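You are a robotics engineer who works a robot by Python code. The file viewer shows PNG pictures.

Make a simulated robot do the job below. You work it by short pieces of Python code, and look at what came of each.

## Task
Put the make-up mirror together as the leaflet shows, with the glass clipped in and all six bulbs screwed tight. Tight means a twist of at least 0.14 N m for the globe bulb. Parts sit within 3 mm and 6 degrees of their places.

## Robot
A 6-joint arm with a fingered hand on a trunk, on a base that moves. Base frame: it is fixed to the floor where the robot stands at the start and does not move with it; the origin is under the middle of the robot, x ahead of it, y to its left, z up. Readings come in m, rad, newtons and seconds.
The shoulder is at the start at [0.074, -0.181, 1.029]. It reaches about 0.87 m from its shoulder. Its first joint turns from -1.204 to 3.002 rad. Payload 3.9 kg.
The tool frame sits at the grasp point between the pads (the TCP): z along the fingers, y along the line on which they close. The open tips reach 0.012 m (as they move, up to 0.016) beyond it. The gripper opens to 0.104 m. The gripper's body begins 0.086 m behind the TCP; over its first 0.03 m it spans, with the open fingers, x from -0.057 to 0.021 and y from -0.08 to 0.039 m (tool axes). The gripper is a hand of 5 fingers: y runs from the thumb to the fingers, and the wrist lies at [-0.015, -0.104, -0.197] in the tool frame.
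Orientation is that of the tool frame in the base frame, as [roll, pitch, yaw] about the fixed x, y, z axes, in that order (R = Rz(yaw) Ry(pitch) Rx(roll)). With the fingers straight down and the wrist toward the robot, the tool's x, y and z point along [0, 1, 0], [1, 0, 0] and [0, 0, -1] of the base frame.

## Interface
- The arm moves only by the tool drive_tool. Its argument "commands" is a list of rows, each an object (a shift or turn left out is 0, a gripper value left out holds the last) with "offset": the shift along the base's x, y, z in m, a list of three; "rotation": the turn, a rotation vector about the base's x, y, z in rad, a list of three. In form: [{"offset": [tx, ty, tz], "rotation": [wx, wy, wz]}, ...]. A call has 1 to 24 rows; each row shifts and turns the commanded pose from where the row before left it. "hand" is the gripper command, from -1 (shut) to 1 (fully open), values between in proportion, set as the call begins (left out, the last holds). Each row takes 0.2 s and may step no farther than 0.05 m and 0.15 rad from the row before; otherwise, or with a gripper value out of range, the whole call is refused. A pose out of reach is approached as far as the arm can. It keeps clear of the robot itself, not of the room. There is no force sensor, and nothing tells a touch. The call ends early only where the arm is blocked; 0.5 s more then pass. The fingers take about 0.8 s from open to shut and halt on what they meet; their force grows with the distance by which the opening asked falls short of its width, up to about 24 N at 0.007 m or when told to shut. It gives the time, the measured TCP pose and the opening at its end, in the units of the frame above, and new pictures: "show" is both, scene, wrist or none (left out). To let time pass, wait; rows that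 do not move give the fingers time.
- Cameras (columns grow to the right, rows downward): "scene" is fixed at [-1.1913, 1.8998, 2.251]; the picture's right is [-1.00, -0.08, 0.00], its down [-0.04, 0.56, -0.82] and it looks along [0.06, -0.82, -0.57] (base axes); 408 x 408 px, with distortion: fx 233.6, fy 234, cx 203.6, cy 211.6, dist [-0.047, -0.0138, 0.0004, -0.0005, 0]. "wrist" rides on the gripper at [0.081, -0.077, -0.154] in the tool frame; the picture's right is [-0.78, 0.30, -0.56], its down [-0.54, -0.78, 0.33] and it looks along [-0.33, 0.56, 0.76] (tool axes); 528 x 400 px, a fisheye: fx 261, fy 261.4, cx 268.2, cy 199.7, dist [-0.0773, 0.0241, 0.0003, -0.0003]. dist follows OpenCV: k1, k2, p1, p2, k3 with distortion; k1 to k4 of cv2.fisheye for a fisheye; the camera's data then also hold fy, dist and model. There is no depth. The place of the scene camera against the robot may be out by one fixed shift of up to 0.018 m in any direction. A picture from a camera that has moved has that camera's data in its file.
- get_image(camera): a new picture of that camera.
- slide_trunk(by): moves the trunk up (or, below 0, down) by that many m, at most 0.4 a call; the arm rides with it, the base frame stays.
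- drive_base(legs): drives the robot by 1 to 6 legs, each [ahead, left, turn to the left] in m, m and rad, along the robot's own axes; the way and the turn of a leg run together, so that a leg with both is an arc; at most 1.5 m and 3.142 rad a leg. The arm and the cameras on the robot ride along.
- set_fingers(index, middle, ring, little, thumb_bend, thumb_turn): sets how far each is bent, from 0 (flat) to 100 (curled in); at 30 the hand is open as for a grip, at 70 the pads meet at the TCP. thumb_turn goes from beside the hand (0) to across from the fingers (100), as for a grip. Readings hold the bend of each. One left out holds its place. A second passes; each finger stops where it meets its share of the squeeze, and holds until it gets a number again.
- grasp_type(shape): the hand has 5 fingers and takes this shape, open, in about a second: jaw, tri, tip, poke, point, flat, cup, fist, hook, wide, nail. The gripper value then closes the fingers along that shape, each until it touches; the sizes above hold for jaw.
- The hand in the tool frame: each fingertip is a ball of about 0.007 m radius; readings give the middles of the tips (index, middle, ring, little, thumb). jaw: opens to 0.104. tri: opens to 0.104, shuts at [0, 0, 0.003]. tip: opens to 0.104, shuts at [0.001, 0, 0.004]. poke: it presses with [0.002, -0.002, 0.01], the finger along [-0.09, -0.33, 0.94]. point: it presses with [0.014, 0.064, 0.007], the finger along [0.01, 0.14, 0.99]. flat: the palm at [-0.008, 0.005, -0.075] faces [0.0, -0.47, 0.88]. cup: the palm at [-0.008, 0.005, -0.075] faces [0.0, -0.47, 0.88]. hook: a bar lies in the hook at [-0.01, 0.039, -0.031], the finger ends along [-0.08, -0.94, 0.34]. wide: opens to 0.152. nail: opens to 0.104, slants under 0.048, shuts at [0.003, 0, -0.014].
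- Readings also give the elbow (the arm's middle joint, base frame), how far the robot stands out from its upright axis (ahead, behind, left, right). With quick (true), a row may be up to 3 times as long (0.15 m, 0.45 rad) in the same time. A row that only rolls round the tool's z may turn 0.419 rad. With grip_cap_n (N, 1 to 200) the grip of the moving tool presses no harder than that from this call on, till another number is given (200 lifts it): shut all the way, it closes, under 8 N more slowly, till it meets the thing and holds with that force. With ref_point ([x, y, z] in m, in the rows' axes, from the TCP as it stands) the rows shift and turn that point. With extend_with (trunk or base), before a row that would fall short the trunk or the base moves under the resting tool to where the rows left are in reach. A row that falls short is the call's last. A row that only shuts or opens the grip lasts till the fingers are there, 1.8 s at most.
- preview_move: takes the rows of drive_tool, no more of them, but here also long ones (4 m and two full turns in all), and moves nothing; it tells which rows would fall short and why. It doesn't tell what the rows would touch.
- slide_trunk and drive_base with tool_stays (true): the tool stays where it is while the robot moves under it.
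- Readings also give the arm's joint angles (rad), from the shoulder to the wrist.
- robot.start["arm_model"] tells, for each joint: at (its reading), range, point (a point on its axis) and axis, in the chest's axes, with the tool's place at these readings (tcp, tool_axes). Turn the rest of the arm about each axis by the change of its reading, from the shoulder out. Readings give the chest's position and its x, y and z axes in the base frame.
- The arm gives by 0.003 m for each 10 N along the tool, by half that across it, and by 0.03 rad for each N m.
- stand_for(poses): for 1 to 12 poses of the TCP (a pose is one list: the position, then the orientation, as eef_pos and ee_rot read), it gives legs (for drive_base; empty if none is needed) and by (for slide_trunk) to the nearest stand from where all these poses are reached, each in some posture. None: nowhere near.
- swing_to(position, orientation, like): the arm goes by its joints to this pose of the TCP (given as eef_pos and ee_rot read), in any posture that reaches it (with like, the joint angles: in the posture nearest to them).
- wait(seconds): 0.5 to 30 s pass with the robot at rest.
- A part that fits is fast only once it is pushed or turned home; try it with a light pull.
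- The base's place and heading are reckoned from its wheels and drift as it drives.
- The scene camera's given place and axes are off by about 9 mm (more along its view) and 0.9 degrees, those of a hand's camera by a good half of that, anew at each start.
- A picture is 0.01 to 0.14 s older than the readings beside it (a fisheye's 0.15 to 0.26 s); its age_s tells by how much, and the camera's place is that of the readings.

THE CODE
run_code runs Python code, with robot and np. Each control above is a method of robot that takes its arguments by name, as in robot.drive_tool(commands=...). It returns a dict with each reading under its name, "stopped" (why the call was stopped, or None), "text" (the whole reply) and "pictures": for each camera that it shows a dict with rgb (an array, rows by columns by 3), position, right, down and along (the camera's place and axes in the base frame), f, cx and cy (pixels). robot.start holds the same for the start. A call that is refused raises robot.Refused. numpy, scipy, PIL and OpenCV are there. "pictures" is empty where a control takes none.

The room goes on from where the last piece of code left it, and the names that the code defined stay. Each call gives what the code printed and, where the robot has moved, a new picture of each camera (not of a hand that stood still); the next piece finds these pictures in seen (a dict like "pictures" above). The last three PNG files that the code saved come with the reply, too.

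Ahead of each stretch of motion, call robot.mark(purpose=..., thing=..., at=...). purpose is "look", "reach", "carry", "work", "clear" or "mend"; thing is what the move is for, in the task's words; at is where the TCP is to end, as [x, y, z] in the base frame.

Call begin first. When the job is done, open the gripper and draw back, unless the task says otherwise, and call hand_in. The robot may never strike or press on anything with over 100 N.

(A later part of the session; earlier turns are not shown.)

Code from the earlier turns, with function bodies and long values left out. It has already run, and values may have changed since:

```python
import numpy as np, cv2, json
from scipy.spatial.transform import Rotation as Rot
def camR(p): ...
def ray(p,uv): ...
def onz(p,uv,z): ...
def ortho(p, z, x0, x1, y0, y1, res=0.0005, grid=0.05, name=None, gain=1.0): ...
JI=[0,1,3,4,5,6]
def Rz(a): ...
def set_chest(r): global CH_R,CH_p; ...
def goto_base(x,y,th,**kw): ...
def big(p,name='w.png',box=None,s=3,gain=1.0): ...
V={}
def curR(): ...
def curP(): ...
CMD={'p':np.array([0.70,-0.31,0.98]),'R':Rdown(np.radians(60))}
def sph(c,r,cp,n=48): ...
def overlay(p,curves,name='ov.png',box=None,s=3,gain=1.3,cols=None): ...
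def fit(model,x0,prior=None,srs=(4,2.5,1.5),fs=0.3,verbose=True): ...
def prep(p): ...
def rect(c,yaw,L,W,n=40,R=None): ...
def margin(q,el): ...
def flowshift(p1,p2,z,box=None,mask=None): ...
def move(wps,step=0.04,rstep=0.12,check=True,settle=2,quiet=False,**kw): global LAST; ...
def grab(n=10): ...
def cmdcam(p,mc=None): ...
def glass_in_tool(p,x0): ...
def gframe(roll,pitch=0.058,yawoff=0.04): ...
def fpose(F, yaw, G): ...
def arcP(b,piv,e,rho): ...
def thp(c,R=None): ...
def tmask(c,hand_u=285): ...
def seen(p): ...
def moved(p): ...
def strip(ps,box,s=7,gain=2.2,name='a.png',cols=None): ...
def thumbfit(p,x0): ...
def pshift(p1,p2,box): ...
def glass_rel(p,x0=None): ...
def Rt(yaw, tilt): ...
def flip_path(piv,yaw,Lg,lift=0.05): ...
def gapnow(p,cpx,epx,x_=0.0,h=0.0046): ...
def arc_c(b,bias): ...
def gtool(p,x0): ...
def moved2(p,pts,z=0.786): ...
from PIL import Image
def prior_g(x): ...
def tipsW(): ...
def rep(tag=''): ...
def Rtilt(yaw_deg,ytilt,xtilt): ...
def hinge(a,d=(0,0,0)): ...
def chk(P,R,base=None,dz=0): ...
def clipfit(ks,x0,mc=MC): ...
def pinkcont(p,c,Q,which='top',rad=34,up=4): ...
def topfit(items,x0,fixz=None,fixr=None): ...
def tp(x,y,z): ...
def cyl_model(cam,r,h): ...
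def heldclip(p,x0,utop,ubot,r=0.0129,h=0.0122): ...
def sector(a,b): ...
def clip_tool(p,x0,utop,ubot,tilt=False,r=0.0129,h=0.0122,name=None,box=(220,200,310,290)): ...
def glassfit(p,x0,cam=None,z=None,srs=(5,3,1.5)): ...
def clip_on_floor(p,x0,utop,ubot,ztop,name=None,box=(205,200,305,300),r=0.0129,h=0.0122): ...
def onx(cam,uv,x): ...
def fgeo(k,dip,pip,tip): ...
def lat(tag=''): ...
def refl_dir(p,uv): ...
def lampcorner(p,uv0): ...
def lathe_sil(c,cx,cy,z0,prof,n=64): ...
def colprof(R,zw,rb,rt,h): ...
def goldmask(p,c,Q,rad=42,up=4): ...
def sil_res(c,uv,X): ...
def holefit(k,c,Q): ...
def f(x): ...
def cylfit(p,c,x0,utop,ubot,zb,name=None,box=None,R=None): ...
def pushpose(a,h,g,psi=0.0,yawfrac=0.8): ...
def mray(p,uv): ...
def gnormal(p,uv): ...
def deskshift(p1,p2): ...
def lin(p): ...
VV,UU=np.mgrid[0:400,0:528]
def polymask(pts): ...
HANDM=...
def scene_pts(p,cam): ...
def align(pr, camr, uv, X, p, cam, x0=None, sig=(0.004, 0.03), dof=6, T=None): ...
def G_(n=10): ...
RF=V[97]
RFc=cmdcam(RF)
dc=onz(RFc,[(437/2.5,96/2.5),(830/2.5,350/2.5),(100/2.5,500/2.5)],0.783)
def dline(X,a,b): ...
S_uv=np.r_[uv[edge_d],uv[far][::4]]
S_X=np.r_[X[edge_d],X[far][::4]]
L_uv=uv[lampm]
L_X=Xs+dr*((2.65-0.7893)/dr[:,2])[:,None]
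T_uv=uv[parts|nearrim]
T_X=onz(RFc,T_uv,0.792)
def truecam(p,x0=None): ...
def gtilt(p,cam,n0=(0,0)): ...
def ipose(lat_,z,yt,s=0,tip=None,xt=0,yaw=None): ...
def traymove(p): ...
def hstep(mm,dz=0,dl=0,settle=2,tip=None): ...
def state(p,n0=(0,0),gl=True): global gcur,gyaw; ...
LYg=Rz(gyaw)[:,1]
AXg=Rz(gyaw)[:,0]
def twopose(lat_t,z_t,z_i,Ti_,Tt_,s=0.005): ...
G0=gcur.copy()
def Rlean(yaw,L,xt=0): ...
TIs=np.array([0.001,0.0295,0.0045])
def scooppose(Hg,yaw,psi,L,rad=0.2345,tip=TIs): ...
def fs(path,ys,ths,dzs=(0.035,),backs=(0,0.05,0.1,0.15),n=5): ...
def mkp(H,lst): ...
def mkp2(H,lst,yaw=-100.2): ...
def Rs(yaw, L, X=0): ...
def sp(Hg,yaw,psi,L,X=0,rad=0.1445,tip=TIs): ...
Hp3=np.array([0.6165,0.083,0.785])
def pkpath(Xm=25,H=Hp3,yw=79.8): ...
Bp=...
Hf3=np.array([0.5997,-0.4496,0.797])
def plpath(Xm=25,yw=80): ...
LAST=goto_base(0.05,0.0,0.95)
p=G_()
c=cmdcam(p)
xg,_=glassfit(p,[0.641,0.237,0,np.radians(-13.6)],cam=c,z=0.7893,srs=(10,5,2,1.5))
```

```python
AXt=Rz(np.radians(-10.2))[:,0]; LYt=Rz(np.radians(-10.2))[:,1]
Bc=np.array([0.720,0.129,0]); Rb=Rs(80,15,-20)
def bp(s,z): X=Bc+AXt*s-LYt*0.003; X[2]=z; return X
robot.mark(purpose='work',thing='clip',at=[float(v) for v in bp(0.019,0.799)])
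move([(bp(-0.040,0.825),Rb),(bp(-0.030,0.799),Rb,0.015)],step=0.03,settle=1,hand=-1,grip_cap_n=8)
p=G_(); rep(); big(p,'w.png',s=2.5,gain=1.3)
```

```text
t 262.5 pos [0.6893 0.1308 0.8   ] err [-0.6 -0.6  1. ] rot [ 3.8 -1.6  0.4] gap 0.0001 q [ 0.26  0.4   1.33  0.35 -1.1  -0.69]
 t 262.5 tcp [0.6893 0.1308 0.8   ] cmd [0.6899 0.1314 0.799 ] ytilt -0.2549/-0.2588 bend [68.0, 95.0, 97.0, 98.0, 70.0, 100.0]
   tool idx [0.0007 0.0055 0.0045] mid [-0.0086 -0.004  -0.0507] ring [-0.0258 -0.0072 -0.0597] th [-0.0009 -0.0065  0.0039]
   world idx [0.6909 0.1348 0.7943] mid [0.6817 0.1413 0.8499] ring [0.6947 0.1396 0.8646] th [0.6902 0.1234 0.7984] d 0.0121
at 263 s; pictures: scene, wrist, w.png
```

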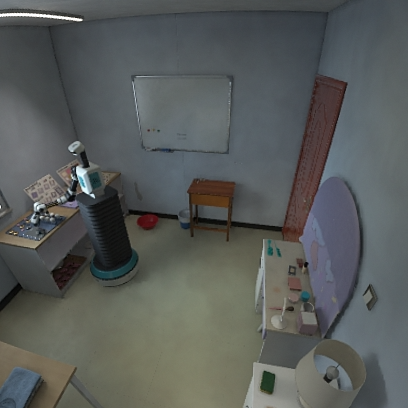

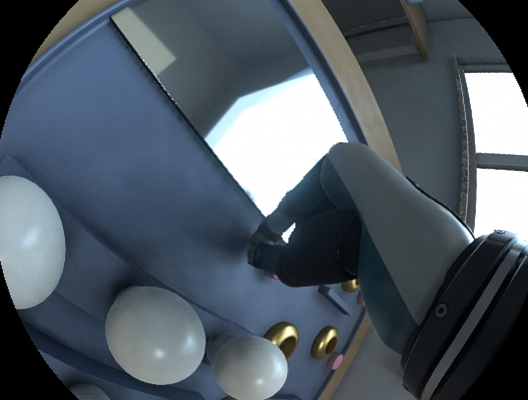

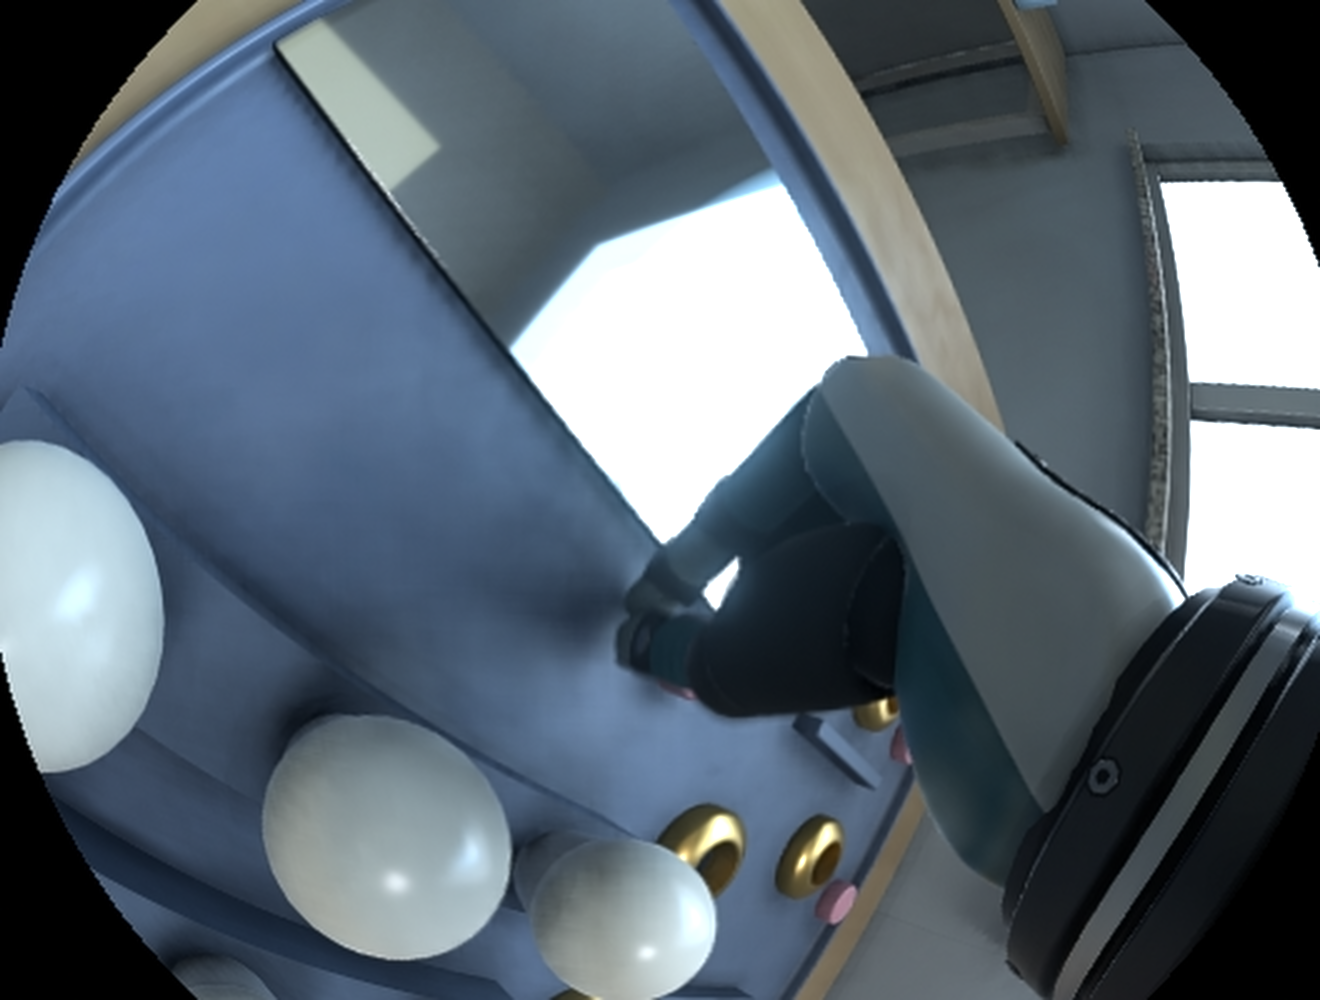

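```python
move([(bp(-0.022,0.798)+LYt*0.002,Rb),(bp(0.020,0.798)+LYt*0.002,Rb,0.012)],settle=0,quiet=True)
gcur=np.array([0.640,0.2385,0.7893]); gyaw=np.radians(-13.7)
def ball(X,L,Xr=0,yaw=79.8,tip=None):
    R=Rs(yaw,L,Xr); return (np.array(X)-R@(TIs if tip is None else tip),R)
E0=gcur+Rz(gyaw)@np.array([0,0.079,0]); E0[2]=0.803
print(E0,chk(*ball(E0,10)))
robot.mark(purpose='reach',thing='glass',at=[float(v) for v in ball(E0,10)[0]])
move([(bp(0.012,0.825)+LYt*0.01,Rb)],settle=0,quiet=True)
move([ball(E0+np.array([0,-0.005,0.018]),10),ball(E0,10)+(0.015,)],step=0.035,settle=2,hand=-0.135,grip_cap_n=200)
p=G_(); rep(); big(p,'w.png',s=2.5,gain=1.3)
```

```text
[0.6587 0.3153 0.803 ] (np.float64(0.24), array([ 0.74,  0.22,  0.  ,  0.74,  0.46, -1.11, -0.69]))
t 269.2 pos [0.654  0.2859 0.8139] err [-0.7 -1.4  1.3] rot [-1.4 -1.8 -0.6] gap 0.0436 q [ 0.71  0.22  0.8   0.44 -1.14 -0.66]
 t 269.2 tcp [0.654  0.2859 0.8139] cmd [0.6547 0.2873 0.8126] ytilt -0.1747/-0.1736 bend [53.0, 93.0, 95.0, 96.0, 54.0, 100.0]
   tool idx [-0.0003  0.0293  0.0041] mid [-0.0089 -0.004  -0.0467] ring [-0.0249 -0.0073 -0.0564] th [ 0.0007 -0.0297  0.003 ]
   world idx [0.6593 0.3135 0.8047] mid [0.6634 0.2885 0.8606] ring [0.6789 0.2841 0.8708] th [0.648  0.2567 0.8161] d 0.059
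at 269 s; pictures: scene, wrist, w.png
```

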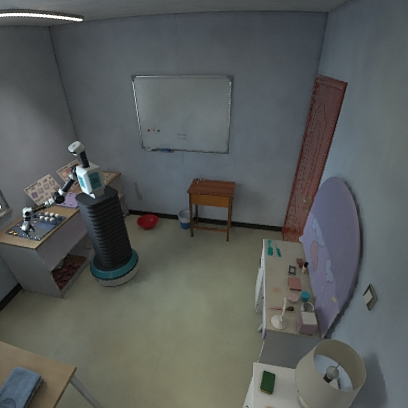

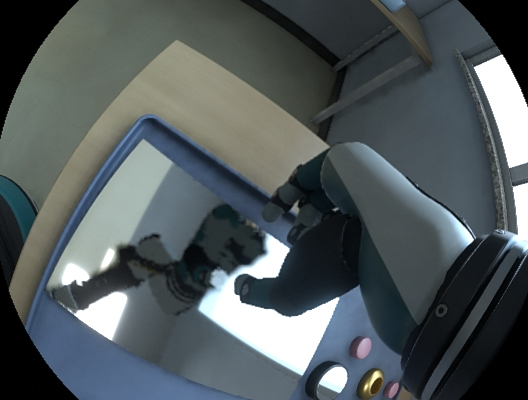

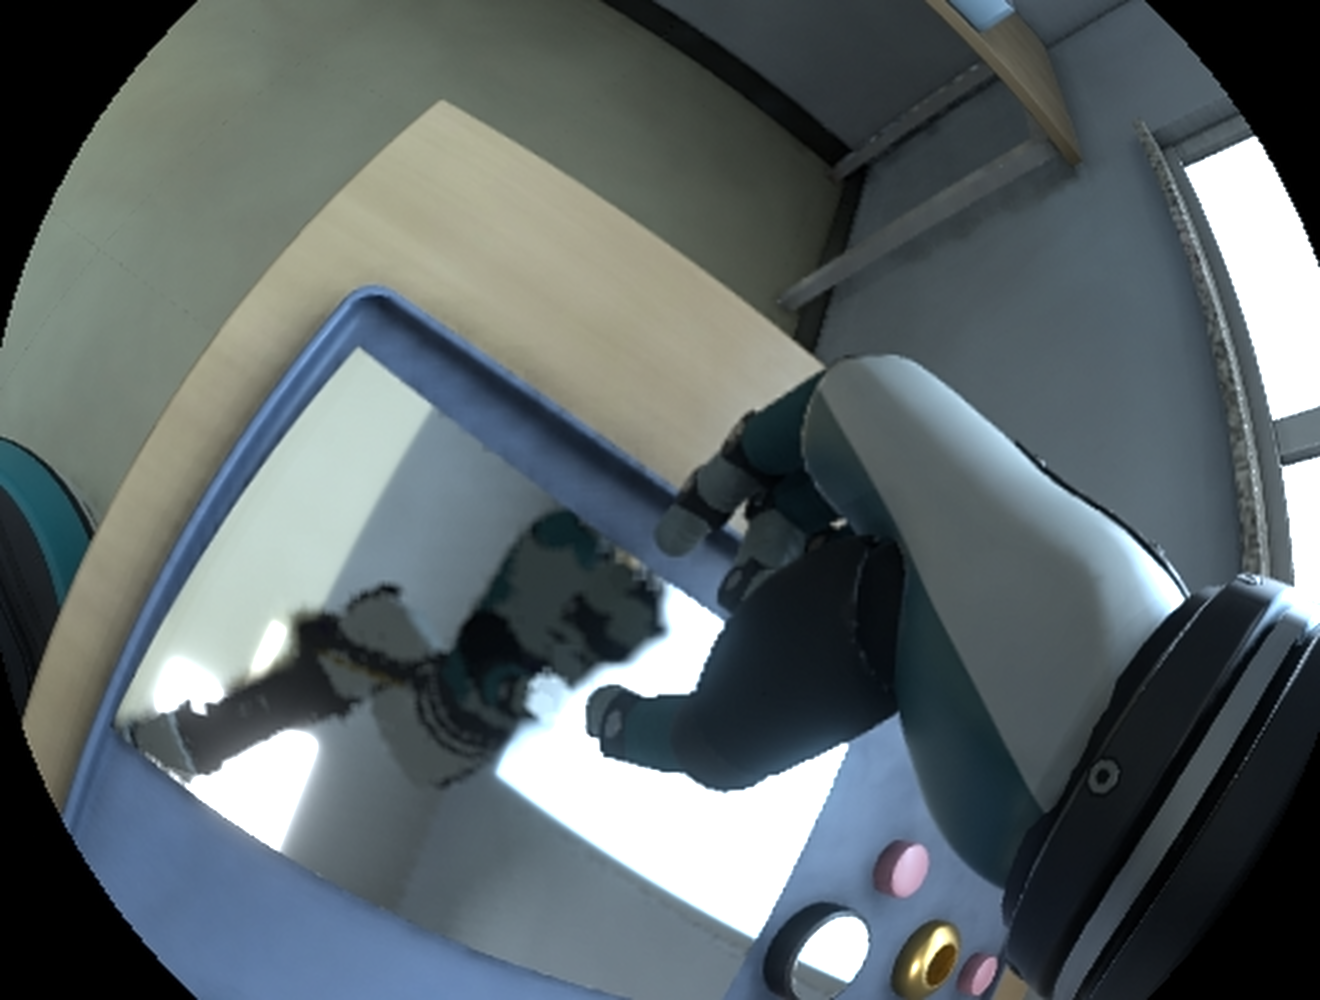

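```python
def gfit(p,x0,cam=None,sides=(0,1,2,3),srs=(6,3,1.5),z=0.7893):
    c=prep(cam if cam is not None else cmdcam(p)); c['mask']=HM2
    def model(x):
        ss=rect(np.array([x[0],x[1],z]),x[2],0.228,0.138); return [(c,ss[i],False,{}) for i in sides]
    x=fit(model,x0,srs=srs); print('glass',x[:2],round(np.degrees(x[2]),2)); return x,c
HM2=polymask([(258,210),(295,165),(330,138),(380,135),(480,222),(528,222),(528,400),(398,400),(398,352),(365,335),(355,292),(295,320),(230,305),(230,272),(275,272),(285,230),(260,226)])
xg,c=gfit(p,[gcur[0],gcur[1],gyaw]); gcur=np.array([xg[0],xg[1],0.7893]); gyaw=xg[2]
print((CMD['p']+CMD['R']@TIs-gcur)@Rz(gyaw)*1000)
overlay(c,rect(gcur,gyaw,0.228,0.138)+[sph(CMD['p']+CMD['R']@TIs,0.007,c['position'])],'a.png',box=(30,100,400,400),s=3.5)
```

```text
fit n 129 med px 0.17 inl 0.86
glass [0.6414 0.2398] -13.58
[-0.9085 77.3581 13.7   ]
at 269 s; pictures: a.png
```

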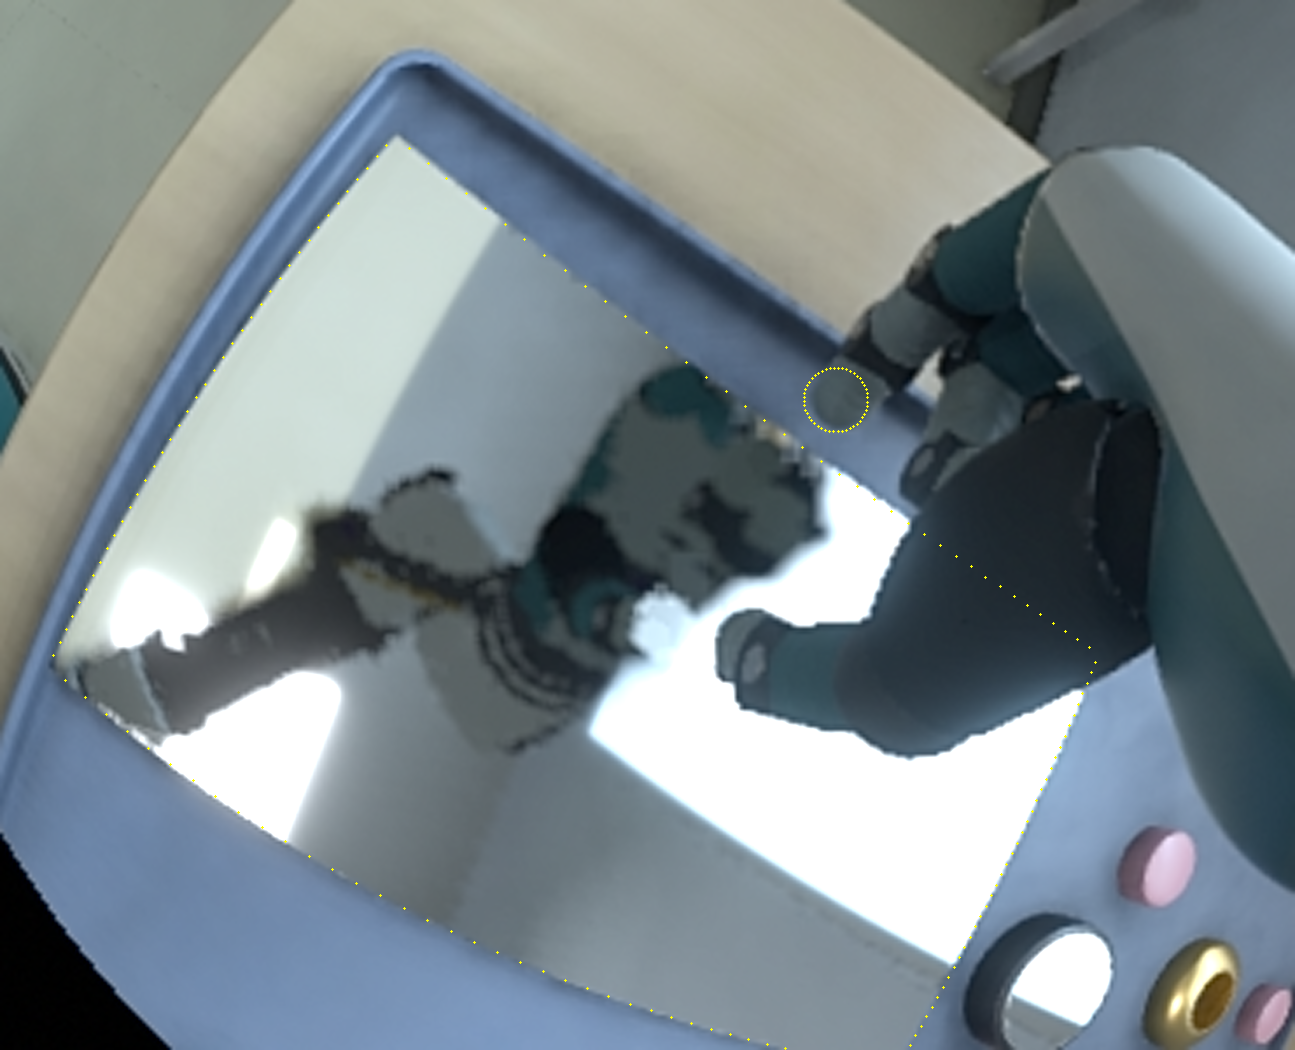

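```python
E1=E0.copy(); E1[2]=0.7912
Eend=np.array([0.6331,0.2218,0.7912])+LYt*0.0055
Em=E1+(Eend-E1)*0.6
robot.mark(purpose='work',thing='glass',at=[float(v) for v in ball(Eend,10)[0]])
move([ball(E1,10)+(0.008,),ball(Em,10)+(0.012,)],settle=2)
p=G_(); rep()
g0=gcur[:2]+(Em-E1)[:2]*0.96
xg,c=gfit(p,[g0[0],g0[1],np.radians(-12)],srs=(10,5,2,1.5)); gcur=np.array([xg[0],xg[1],0.7893]); gyaw=xg[2]
print((CMD['p']+CMD['R']@TIs-gcur)@Rz(gyaw)*1000)
overlay(c,rect(gcur,gyaw,0.228,0.138)+[sph(CMD['p']+CMD['R']@TIs,0.007,c['position'])],'a.png',s=2.5)
```

```text
t 271.2 pos [0.6383 0.234  0.8019] err [-1.6 -0.4  1.1] rot [-0.8 -3.9 -0.6] gap 0.043 q [ 0.49  0.28  1.11  0.51 -1.21 -0.61]
 t 271.2 tcp [0.6383 0.234  0.8019] cmd [0.6399 0.2344 0.8008] ytilt -0.1737/-0.1736 bend [52.0, 93.0, 95.0, 96.0, 54.0, 100.0]
   tool idx [-0.0004  0.0286  0.0042] mid [-0.0085 -0.0039 -0.0467] ring [-0.0249 -0.0073 -0.0564] th [ 0.0007 -0.0297  0.003 ]
   world idx [0.6436 0.2609 0.7928] mid [0.6472 0.2367 0.8486] ring [0.663  0.2322 0.8588] th [0.6323 0.2048 0.8041] d 0.0583
fit n 123 med px 0.133 inl 0.67
glass [0.6317 0.1917] -11.75
[-2.3985 71.7585  1.9   ]
at 271 s; pictures: scene, wrist, a.png
```

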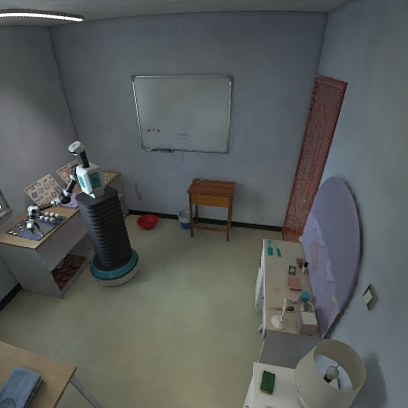

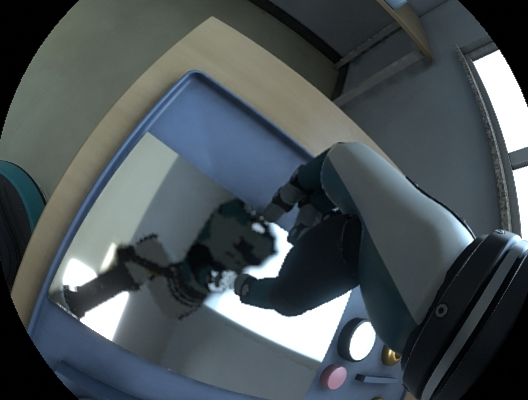

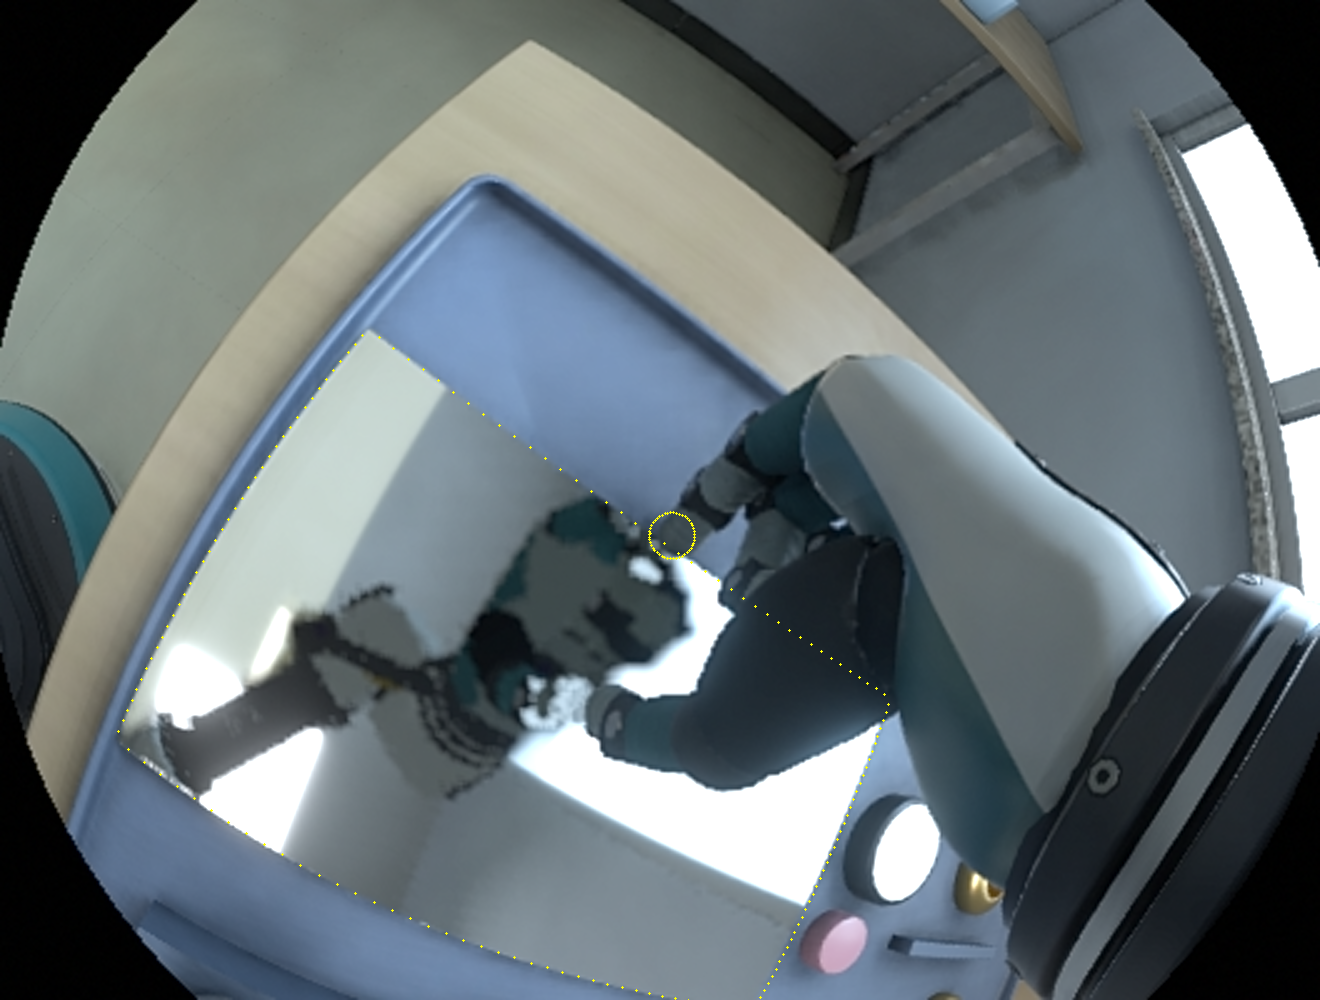

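```python
Ec=Em-LYt*0.0365+AXt*0.001; Ec[2]=0.7900
Em2=Em.copy(); Em2[2]=0.7900; Em2-=LYt*0.004
move([ball(Em2,10),ball(Ec+LYt*0.006,10)+(0.012,),ball(Ec,10)+(0.003,)],settle=3)
p=G_(); rep()
g0=gcur[:2]-LYt[:2]*0.035
xg,c=gfit(p,[g0[0],g0[1],np.radians(-10.3)],srs=(8,4,2,1.5)); gcur=np.array([xg[0],xg[1],0.7893]); gyaw=xg[2]
print((CMD['p']+CMD['R']@TIs-gcur)@Rz(gyaw)*1000)
overlay(c,rect(gcur,gyaw,0.228,0.138)+[sph(CMD['p']+CMD['R']@TIs,0.007,c['position'])],'a.png',s=2.5)
strip([V[p['k']-1],p],(240,185,300,245),s=10,gain=2.0,name='b.png')
```

```text
t 273.3 pos [0.6331 0.1991 0.8027] err [-1.3  0.8  3.1] rot [ 5.3 -4.  -0.6] gap 0.045 q [ 0.37  0.35  1.26  0.58 -1.24 -0.58]
 t 273.3 tcp [0.6331 0.1991 0.8027] cmd [0.6344 0.1983 0.7996] ytilt -0.1678/-0.1736 bend [52.0, 93.0, 95.0, 96.0, 54.0, 100.0]
   tool idx [-0.0004  0.0304  0.0046] mid [-0.0085 -0.0039 -0.0467] ring [-0.0249 -0.0073 -0.0564] th [ 0.0007 -0.0297  0.003 ]
   world idx [0.6387 0.2278 0.7931] mid [0.642  0.2015 0.8494] ring [0.6578 0.1969 0.8596] th [0.6271 0.1699 0.8047] d 0.0601
fit n 95 med px 0.13 inl 0.74
glass [0.6262 0.1581] -12.21
[-2.4792 69.2691  0.7   ]
at 273 s; pictures: scene, wrist, a.png, b.png
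```

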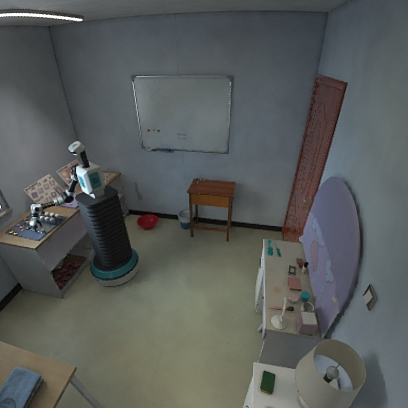

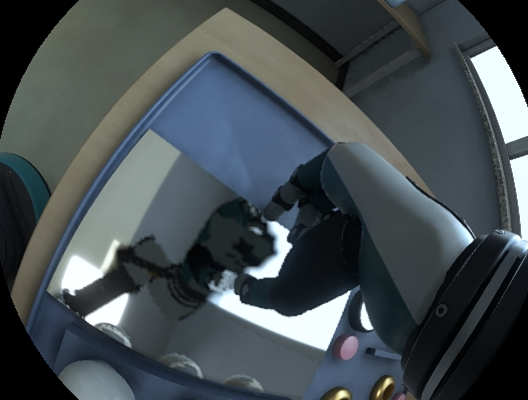

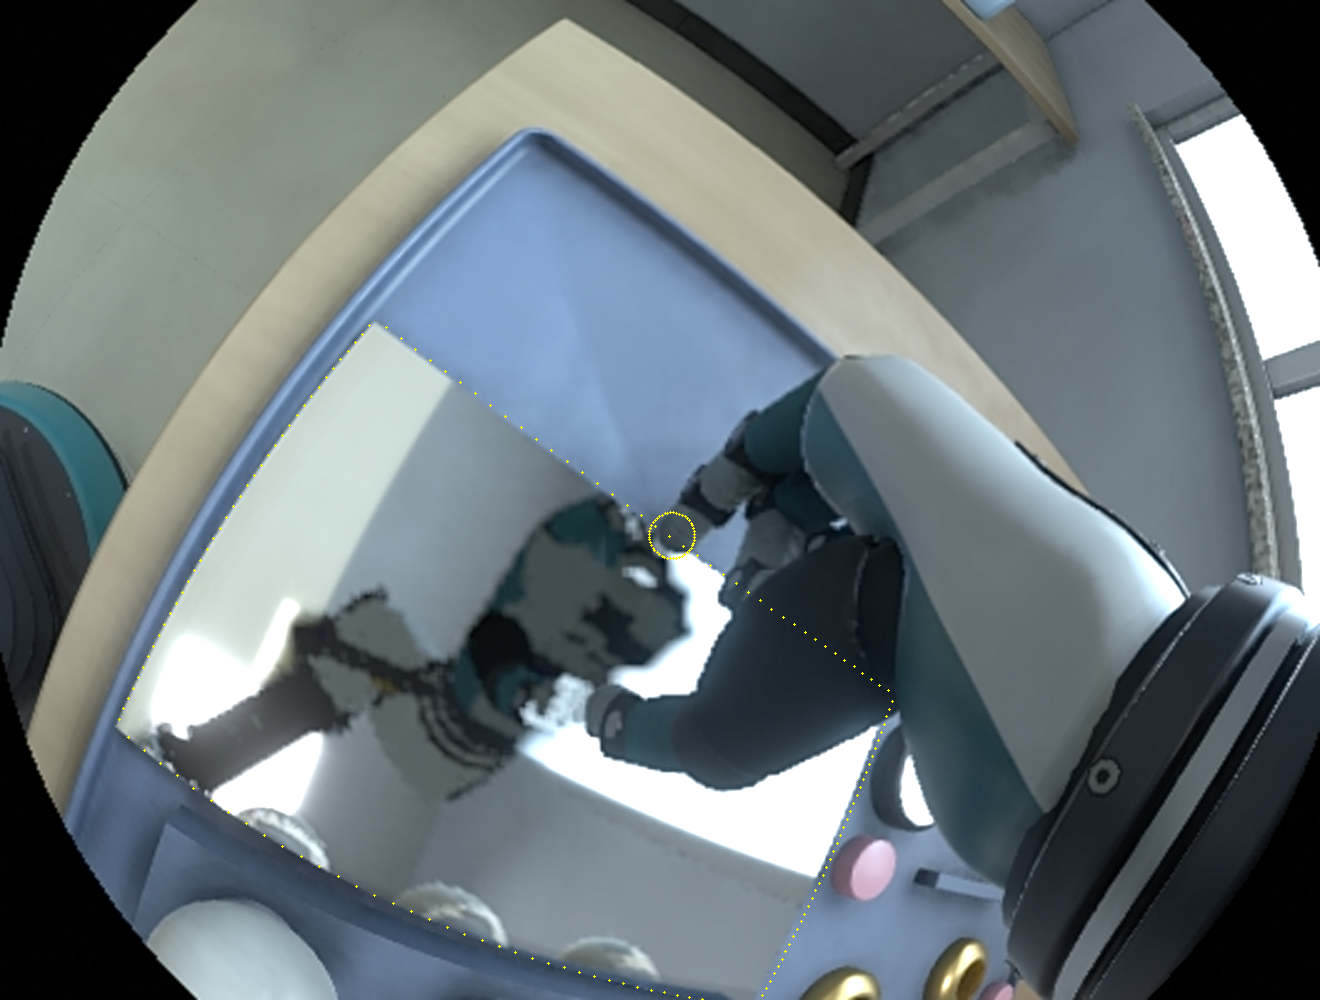

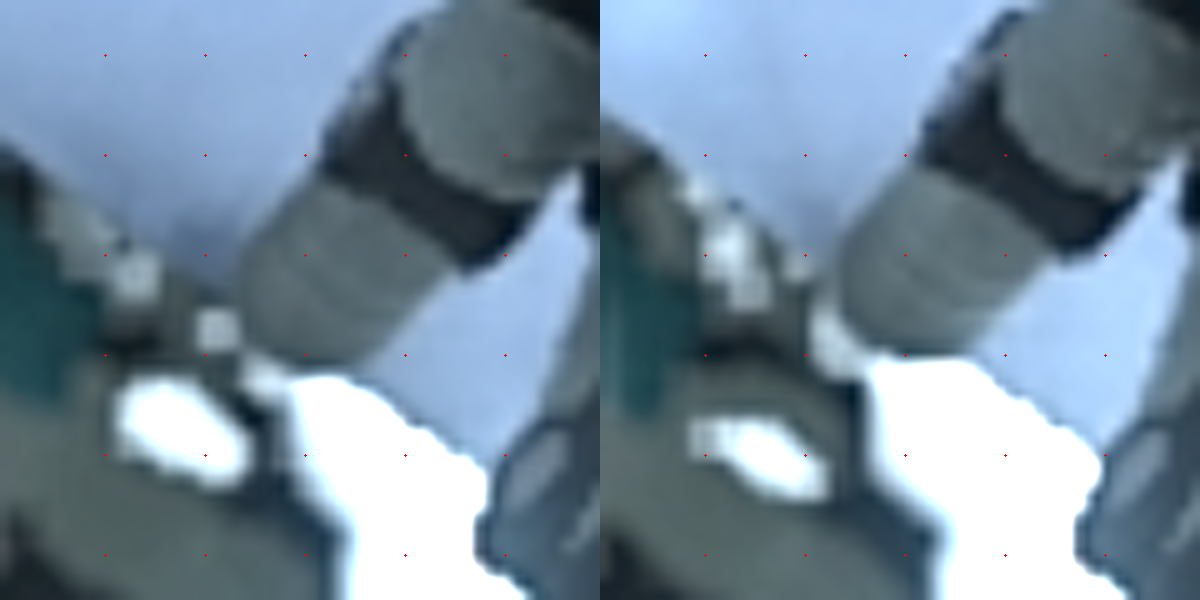

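```python
def g6(p,c0,R0,mask,sides=(0,1,2,3),srs=(4,2,1.2),sig=(0.01,0.006)):
    c=prep(cmdcam(p)); c['mask']=mask
    def pose(x): return c0+x[:3],Rot.from_rotvec(x[3:6]).as_matrix()@R0
    def model(x):
        cc,RR=pose(x); ss=rect(cc,0,0.228,0.138,R=RR,n=60); return [(c,ss[i],False,{}) for i in sides]
    x=fit(model,np.zeros(6),prior=lambda x:np.r_[x[:3]/sig[0],x[3:5]/sig[1],x[5]/0.05],srs=srs,verbose=False)
    cc,RR=pose(x); Wc=p['cp']+p['tips']@p['cR'].T
    return cc,RR,(Wc-cc)@RR*1000,np.median(np.abs(fit.s.fun[:-6]))*0.3,c
for k,g,yw,m in ((101,(0.6407,0.2377),-13.77,HANDM),(140,(0.6406,0.2376),-13.7,HANDM),(141,(0.6413,0.238),-13.64,HANDM),(143,(0.6416,0.2392),-13.64,HANDM),(154,(0.6414,0.2398),-13.58,HM2),(155,(0.6317,0.1917),-11.75,HM2),(156,(0.6262,0.1581),-12.2,HM2)):
    p=V[k]; c0=np.array([g[0],g[1],0.7893]); R0=Rz(np.radians(yw))
    if 'cam' in p and k<150:
        cc=cmdcam(p); dR=camR(cc)@camR(p['cam']).T; c0=dR@(c0-p['cam']['position'])+cc['position']; R0=dR@R0
    cc,RR,lo,r,_=g6(p,c0,R0,m)
    print(k,cc,(Rot.from_matrix(RR).as_euler('xyz')*[1000,1000,57.3]).round(1),'idx',lo[0].round(1),'res %.2f'%r,(p['tips'][0]*1000).round(1))
```

```text
101 [0.6412 0.2341 0.7861] [-17.1   1.5 -14. ] idx [-0.9 67.6  2.2] res 0.08 [ 8.7 80.2 -8.9]
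140 [0.6414 0.2389 0.7911] [  6.9   0.2 -14. ] idx [-3.1 79.8  8.3] res 0.08 [ 6.4 77.1 -7.1]
141 [0.6422 0.2381 0.7868] [ -4.4   4.1 -13.9] idx [-6.5 75.6 -3.2] res 0.08 [ 7.3 72.9 -3.2]
143 [0.6419 0.2395 0.7799] [-32.6   3.8 -14.2] idx [-5.9 74.3 -4.7] res 0.07 [ 7.1 73.3 -3.2]
154 [0.6418 0.2397 0.7897] [  7.    9.8 -13.6] idx [-0.2 77.5 13.2] res 0.07 [-0.3 29.3  4.1]
155 [0.6319 0.1914 0.789 ] [  3.5  10.9 -11.8] idx [-1.3 71.2  2.4] res 0.08 [-0.4 28.6  4.2]
156 [0.626  0.1578 0.7876] [ -1.5   8.3 -12.2] idx [-1.  70.5  2.3] res 0.07 [-0.4 30.4  4.6]
at 273 s; pictures: none, as the robot has not moved
```

```python
def gl(lat_,z,s=0.0): X=G0+LYt*lat_+AXt*s; X[2]=z; return X
G0=np.array([0.626,0.1578,0])
robot.mark(purpose='mend',thing='glass',at=[float(v) for v in ball(gl(0.069,0.7878),10)[0]])
move([ball(gl(0.0700,0.7945),10),ball(gl(0.0775,0.7945),10),ball(gl(0.0775,0.7878),10)],settle=2)
p=G_(); cc,RR,lo,r,c=g6(p,np.array([0.626,0.1578,0.788]),Rz(np.radians(-12.2)),HM2); print(p['k'],cc,(Rot.from_matrix(RR).as_euler('xyz')*[1000,1000,57.3]).round(1),'idx',lo[0].round(1),'read',tipsW()[0],p['tips'][0])
move([ball(gl(0.0680,0.7878),10)+(0.003,)],settle=3)
p=G_(); cc,RR,lo,r,c=g6(p,np.array([0.6255,0.155,0.788]),Rz(np.radians(-11)),HM2,srs=(7,4,2,1.2)); print(p['k'],cc,(Rot.from_matrix(RR).as_euler('xyz')*[1000,1000,57.3]).round(1),'idx',lo[0].round(1),'read',tipsW()[0],p['tips'][0])
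overlay(c,rect(cc,0,0.228,0.138,R=RR),'a.png',s=2.5)
strip([V[p['k']-1],p],(240,185,300,245),s=10,gain=2.0,name='b.png')
```

```text
t 274.8 pos [0.6336 0.2044 0.8012] err [-2.1 -1.7  3.8] rot [ 2.9 -0.5 -3.6] gap 0.0428 q [ 0.39  0.34  1.23  0.56 -1.23 -0.59]
157 [0.626  0.1589 0.7868] [  0.3   6.1 -11.3] idx [-0.5 75.1  1.7] read [0.6382 0.231  0.7925] [0.0003 0.0281 0.004 ]
t 276.8 pos [0.6341 0.197  0.8014] err [0.1 0.3 4. ] rot [12.4 -4.3  0.4] gap 0.046 q [ 0.37  0.35  1.26  0.59 -1.23 -0.59]
158 [0.6243 0.1563 0.785 ] [ -9.5  -9.6 -11.3] idx [ 1.2 72.7  3.7] read [0.6398 0.2277 0.7925] [-0.0002  0.0323  0.0038]
at 277 s; pictures: scene, wrist, a.png, b.png
```

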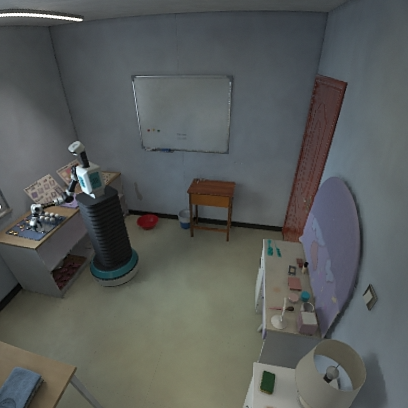

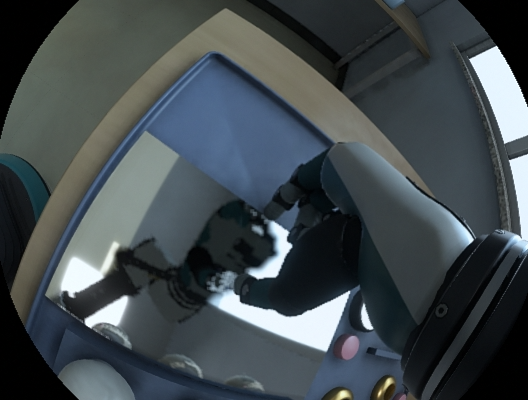

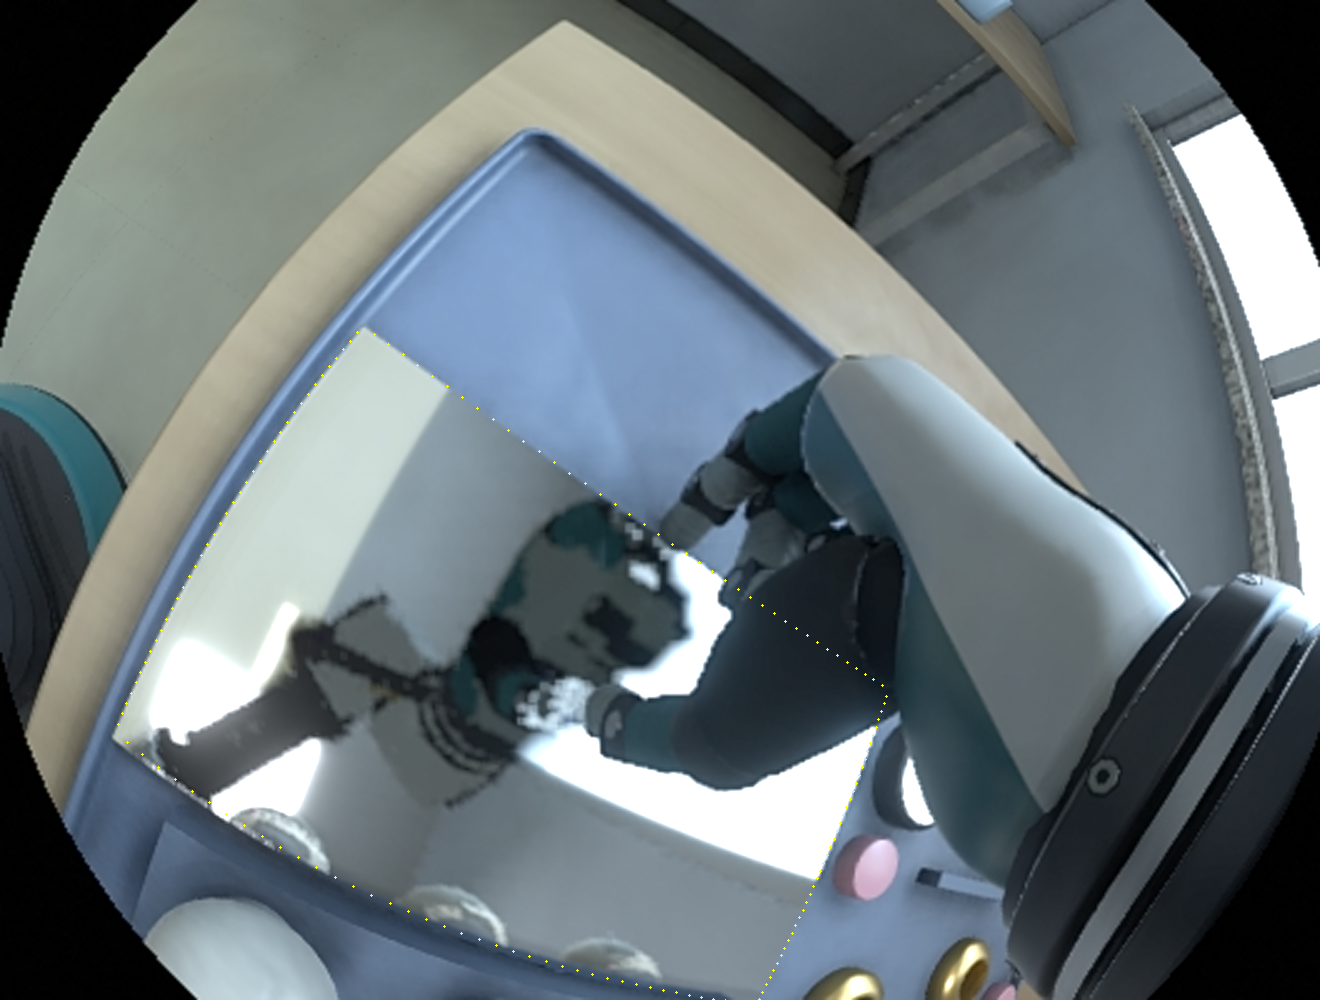

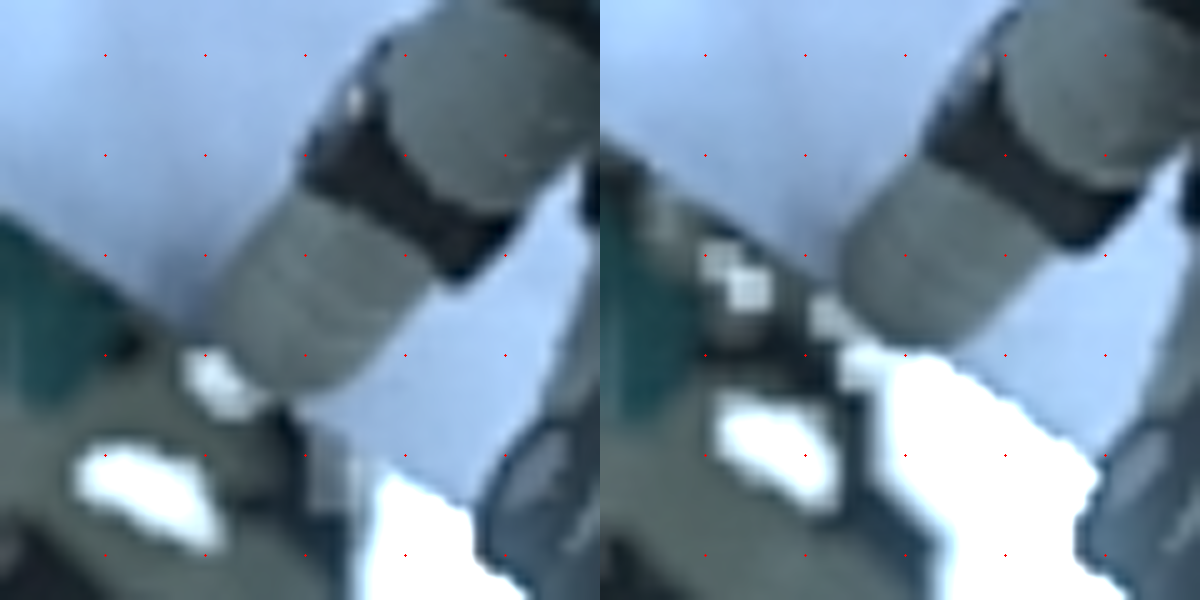

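```python
def setref(k,g,yaw,mirror_polys,handmask):
    global RF,RFc,S_uv,S_X,L_uv,L_X,gcur,gyaw,HANDM,AXg,LYg,T_uv,T_X
    RF=V[k]; RFc=cmdcam(RF); HANDM=handmask; gcur=np.array(g); gyaw=yaw; AXg=Rz(yaw)[:,0]; LYg=Rz(yaw)[:,1]
    uv,X,od,rb,d=scene_pts(RF,RFc); zz=g[2]-0.006
    Xd=onz(RFc,uv,zz); d1=dline(Xd,dc[0],dc[1]); d2=-dline(Xd,dc[0],dc[2])
    edge_d=od&(((np.abs(d1)<0.016)&(d2>-0.016))|((np.abs(d2)<0.009)&(d1>-0.016)))&(uv[:,0]>55)
    far=~od&~rb&(uv[:,0]>70)&(uv[:,1]<240)
    S_uv=np.r_[uv[edge_d],uv[far][::4]]; S_X=np.r_[Xd[edge_d],X[far][::4]]
    gy,gx=np.gradient(lin(RF)); mm=np.zeros((400,528),bool)
    for pl in mirror_polys: mm|=polymask(pl)
    mm&=(np.hypot(gx,gy)>0.012); L_uv=np.c_[UU[mm],VV[mm]].astype(float)
    dd=ray(RFc,L_uv); Xs=onz(RFc,L_uv,g[2]); dr=dd*np.array([1,1,-1]); t=np.minimum((2.65-g[2])/dr[:,2],np.where(dr[:,0]>0.01,(1.15-Xs[:,0])/np.maximum(dr[:,0],0.01),9))
    L_X=Xs+dr*t[:,None]
    tr=od&(d1>0.08)&(d1<0.125)&(d2>0.03)&(uv[:,1]<135)&(uv[:,0]>205)|od&(d2>0.012)&(d2<0.045)&(d1>0.1)&(uv[:,1]<120)
    T_uv=uv[tr]; T_X=onz(RFc,T_uv,g[2])
    im=np.clip(np.asarray(RF['rgb'],float)*1.2,0,255).astype(np.uint8).copy()
    for U_,col in ((S_uv,(0,255,0)),(L_uv,(255,0,0)),(T_uv,(255,255,0))):
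        for u in U_.astype(int): im[u[1],u[0]]=col
    Image.fromarray(cv2.resize(im,None,fx=2,fy=2,interpolation=cv2.INTER_NEAREST)).save('a.png')
setref(157,(0.626,0.1589,0.7868),np.radians(-11.3),[[(170,160),(185,165),(145,235),(128,230)],[(228,300),(320,342),(316,358),(222,316)]],HM2)
def st2(p,n0=(0,0)):
    cam,x=truecam(p); p['cam']=cam; cc=cmdcam(p); dR=Rot.from_rotvec(x[3:]).as_matrix()
    Wc=p['cp']+p['tips']@p['cR'].T; Wt=(Wc-cc['position'])@dR.T+cam['position']
    n=gtilt(p,cam,n0); r2=align.res
    def Tm(x,X):
        c0=np.array([0.63,0.2,0]); return (X-c0)@Rz(x[5]).T+c0+np.array([x[0],x[1],0])
    xt=align(RF,RFc,T_uv,T_X,p,cam,sig=(0.03,0.05),T=Tm)
    print('k%d dev %s rot %s | LIFT %.2f far %.2f (res %.2f) | tray %s | idx %s tool %s readerr %s'%(p['k'],((Wt-Wc)[0]*1000).round(1),(x[3:]*1000).round(1),-n[1]*138,-n[0]*228,r2,(xt[[0,1,5]]*1000).round(1),((Wt[0]-gcur)@Rz(gyaw)*1000).round(1),(p['tips'][0]*1000).round(1),((p['tcp']-p['cp'])*1000).round(1)))
    return n
for k in (155,156,157,158): st2(V[k])
```

```text
k155 dev [-0.7  1.3 -3.4] rot [-2.1 -6.1 -2.8] | LIFT -0.56 far 0.24 (res 0.31) | tray [-0.6 -0.6 -3.4] | idx [ -2.2 105.3   1.4] tool [-0.4 28.6  4.2] readerr [-1.6 -0.4  1.1]
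k156 dev [ 0.7  3.6 -1. ] rot [ 1.6 -3.  -0.1] | LIFT 0.09 far 0.10 (res 0.17) | tray [0.1 0.4 0.5] | idx [ 0.4 73.1  1.9] tool [-0.4 30.4  4.6] readerr [-1.3  0.8  3.1]
k157 dev [0. 0. 0.] rot [ 0. -0. -0.] | LIFT -0.00 far 0.00 (res 0.00) | tray [ 0. -0. -0.] | idx [-0.5 75.1  1.7] tool [ 0.3 28.1  4. ] readerr [-2.1 -1.7  3.8]
k158 dev [1.2 4.2 1.1] rot [10.  -1.9  1.4] | LIFT 0.15 far 0.06 (res 0.18) | tray [0.2 0.2 0.8] | idx [ 0.4 74.2  2.3] tool [-0.2 32.3  3.8] readerr [0.1 0.3 4. ]
at 277 s; pictures: a.png
```

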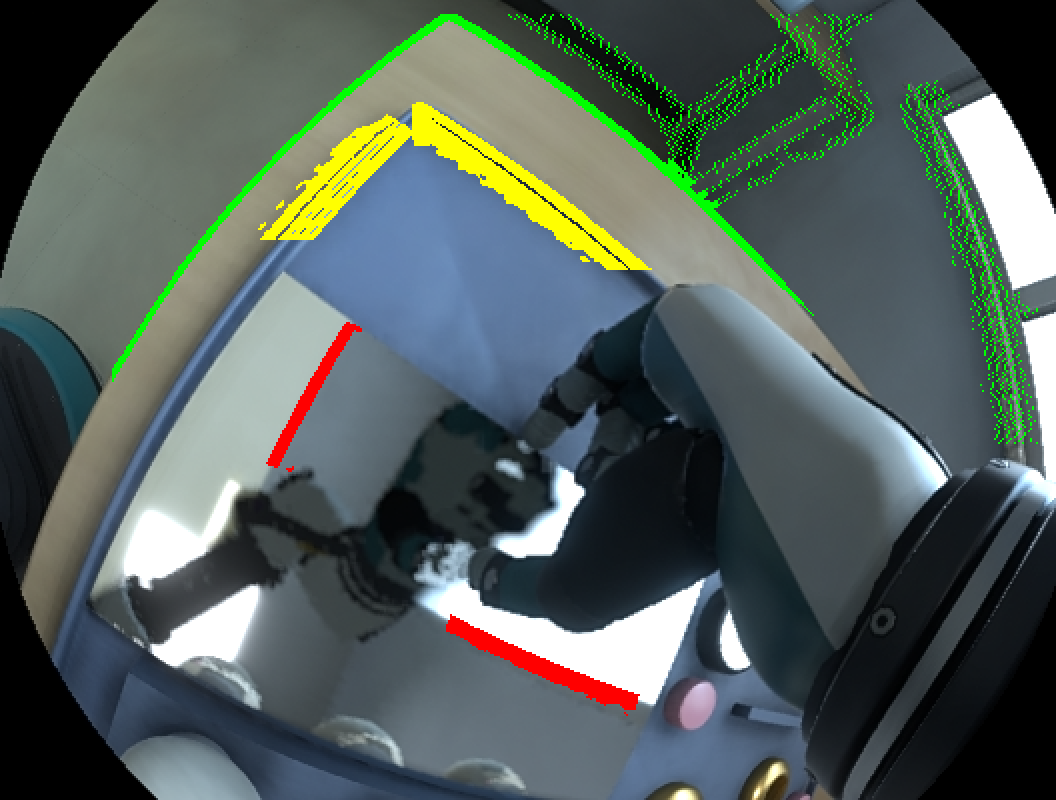

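```python
robot.mark(purpose='work',thing='glass',at=[float(v) for v in ball(gl(0.068,0.789),36)[0]])
move([ball(gl(0.0685,0.7895),19)],rstep=0.08,settle=2,quiet=True); p=G_(); n=st2(p)
move([ball(gl(0.0690,0.7890),28)],rstep=0.08,settle=2,quiet=True); p2=G_(); n=st2(p2)
big(p2,'w.png',s=2.5,gain=1.3)
strip([V[158],p,p2],(245,190,295,240),s=9,gain=2.0,name='b.png')
```

```text
k159 dev [-0.2  3.1 -2.3] rot [ 3.1 -1.7  0.2] | LIFT -0.59 far 0.40 (res 0.50) | tray [-0.6 -0.9 -3. ] | idx [-0.5 70.   0.7] tool [-0.4 29.   4.4] readerr [-1.3  1.4  2.8]
k160 dev [ -3.4  13.5 -10.6] rot [-5.1 -7.2 -6.4] | LIFT -0.65 far 0.89 (res 0.50) | tray [ -3.6   2.8 -15.3] | idx [-6.  80.3 -7.2] tool [-0.1 28.7  3.5] readerr [-1.7  0.6  1.2]
at 279 s; pictures: scene, wrist, w.png, b.png
```

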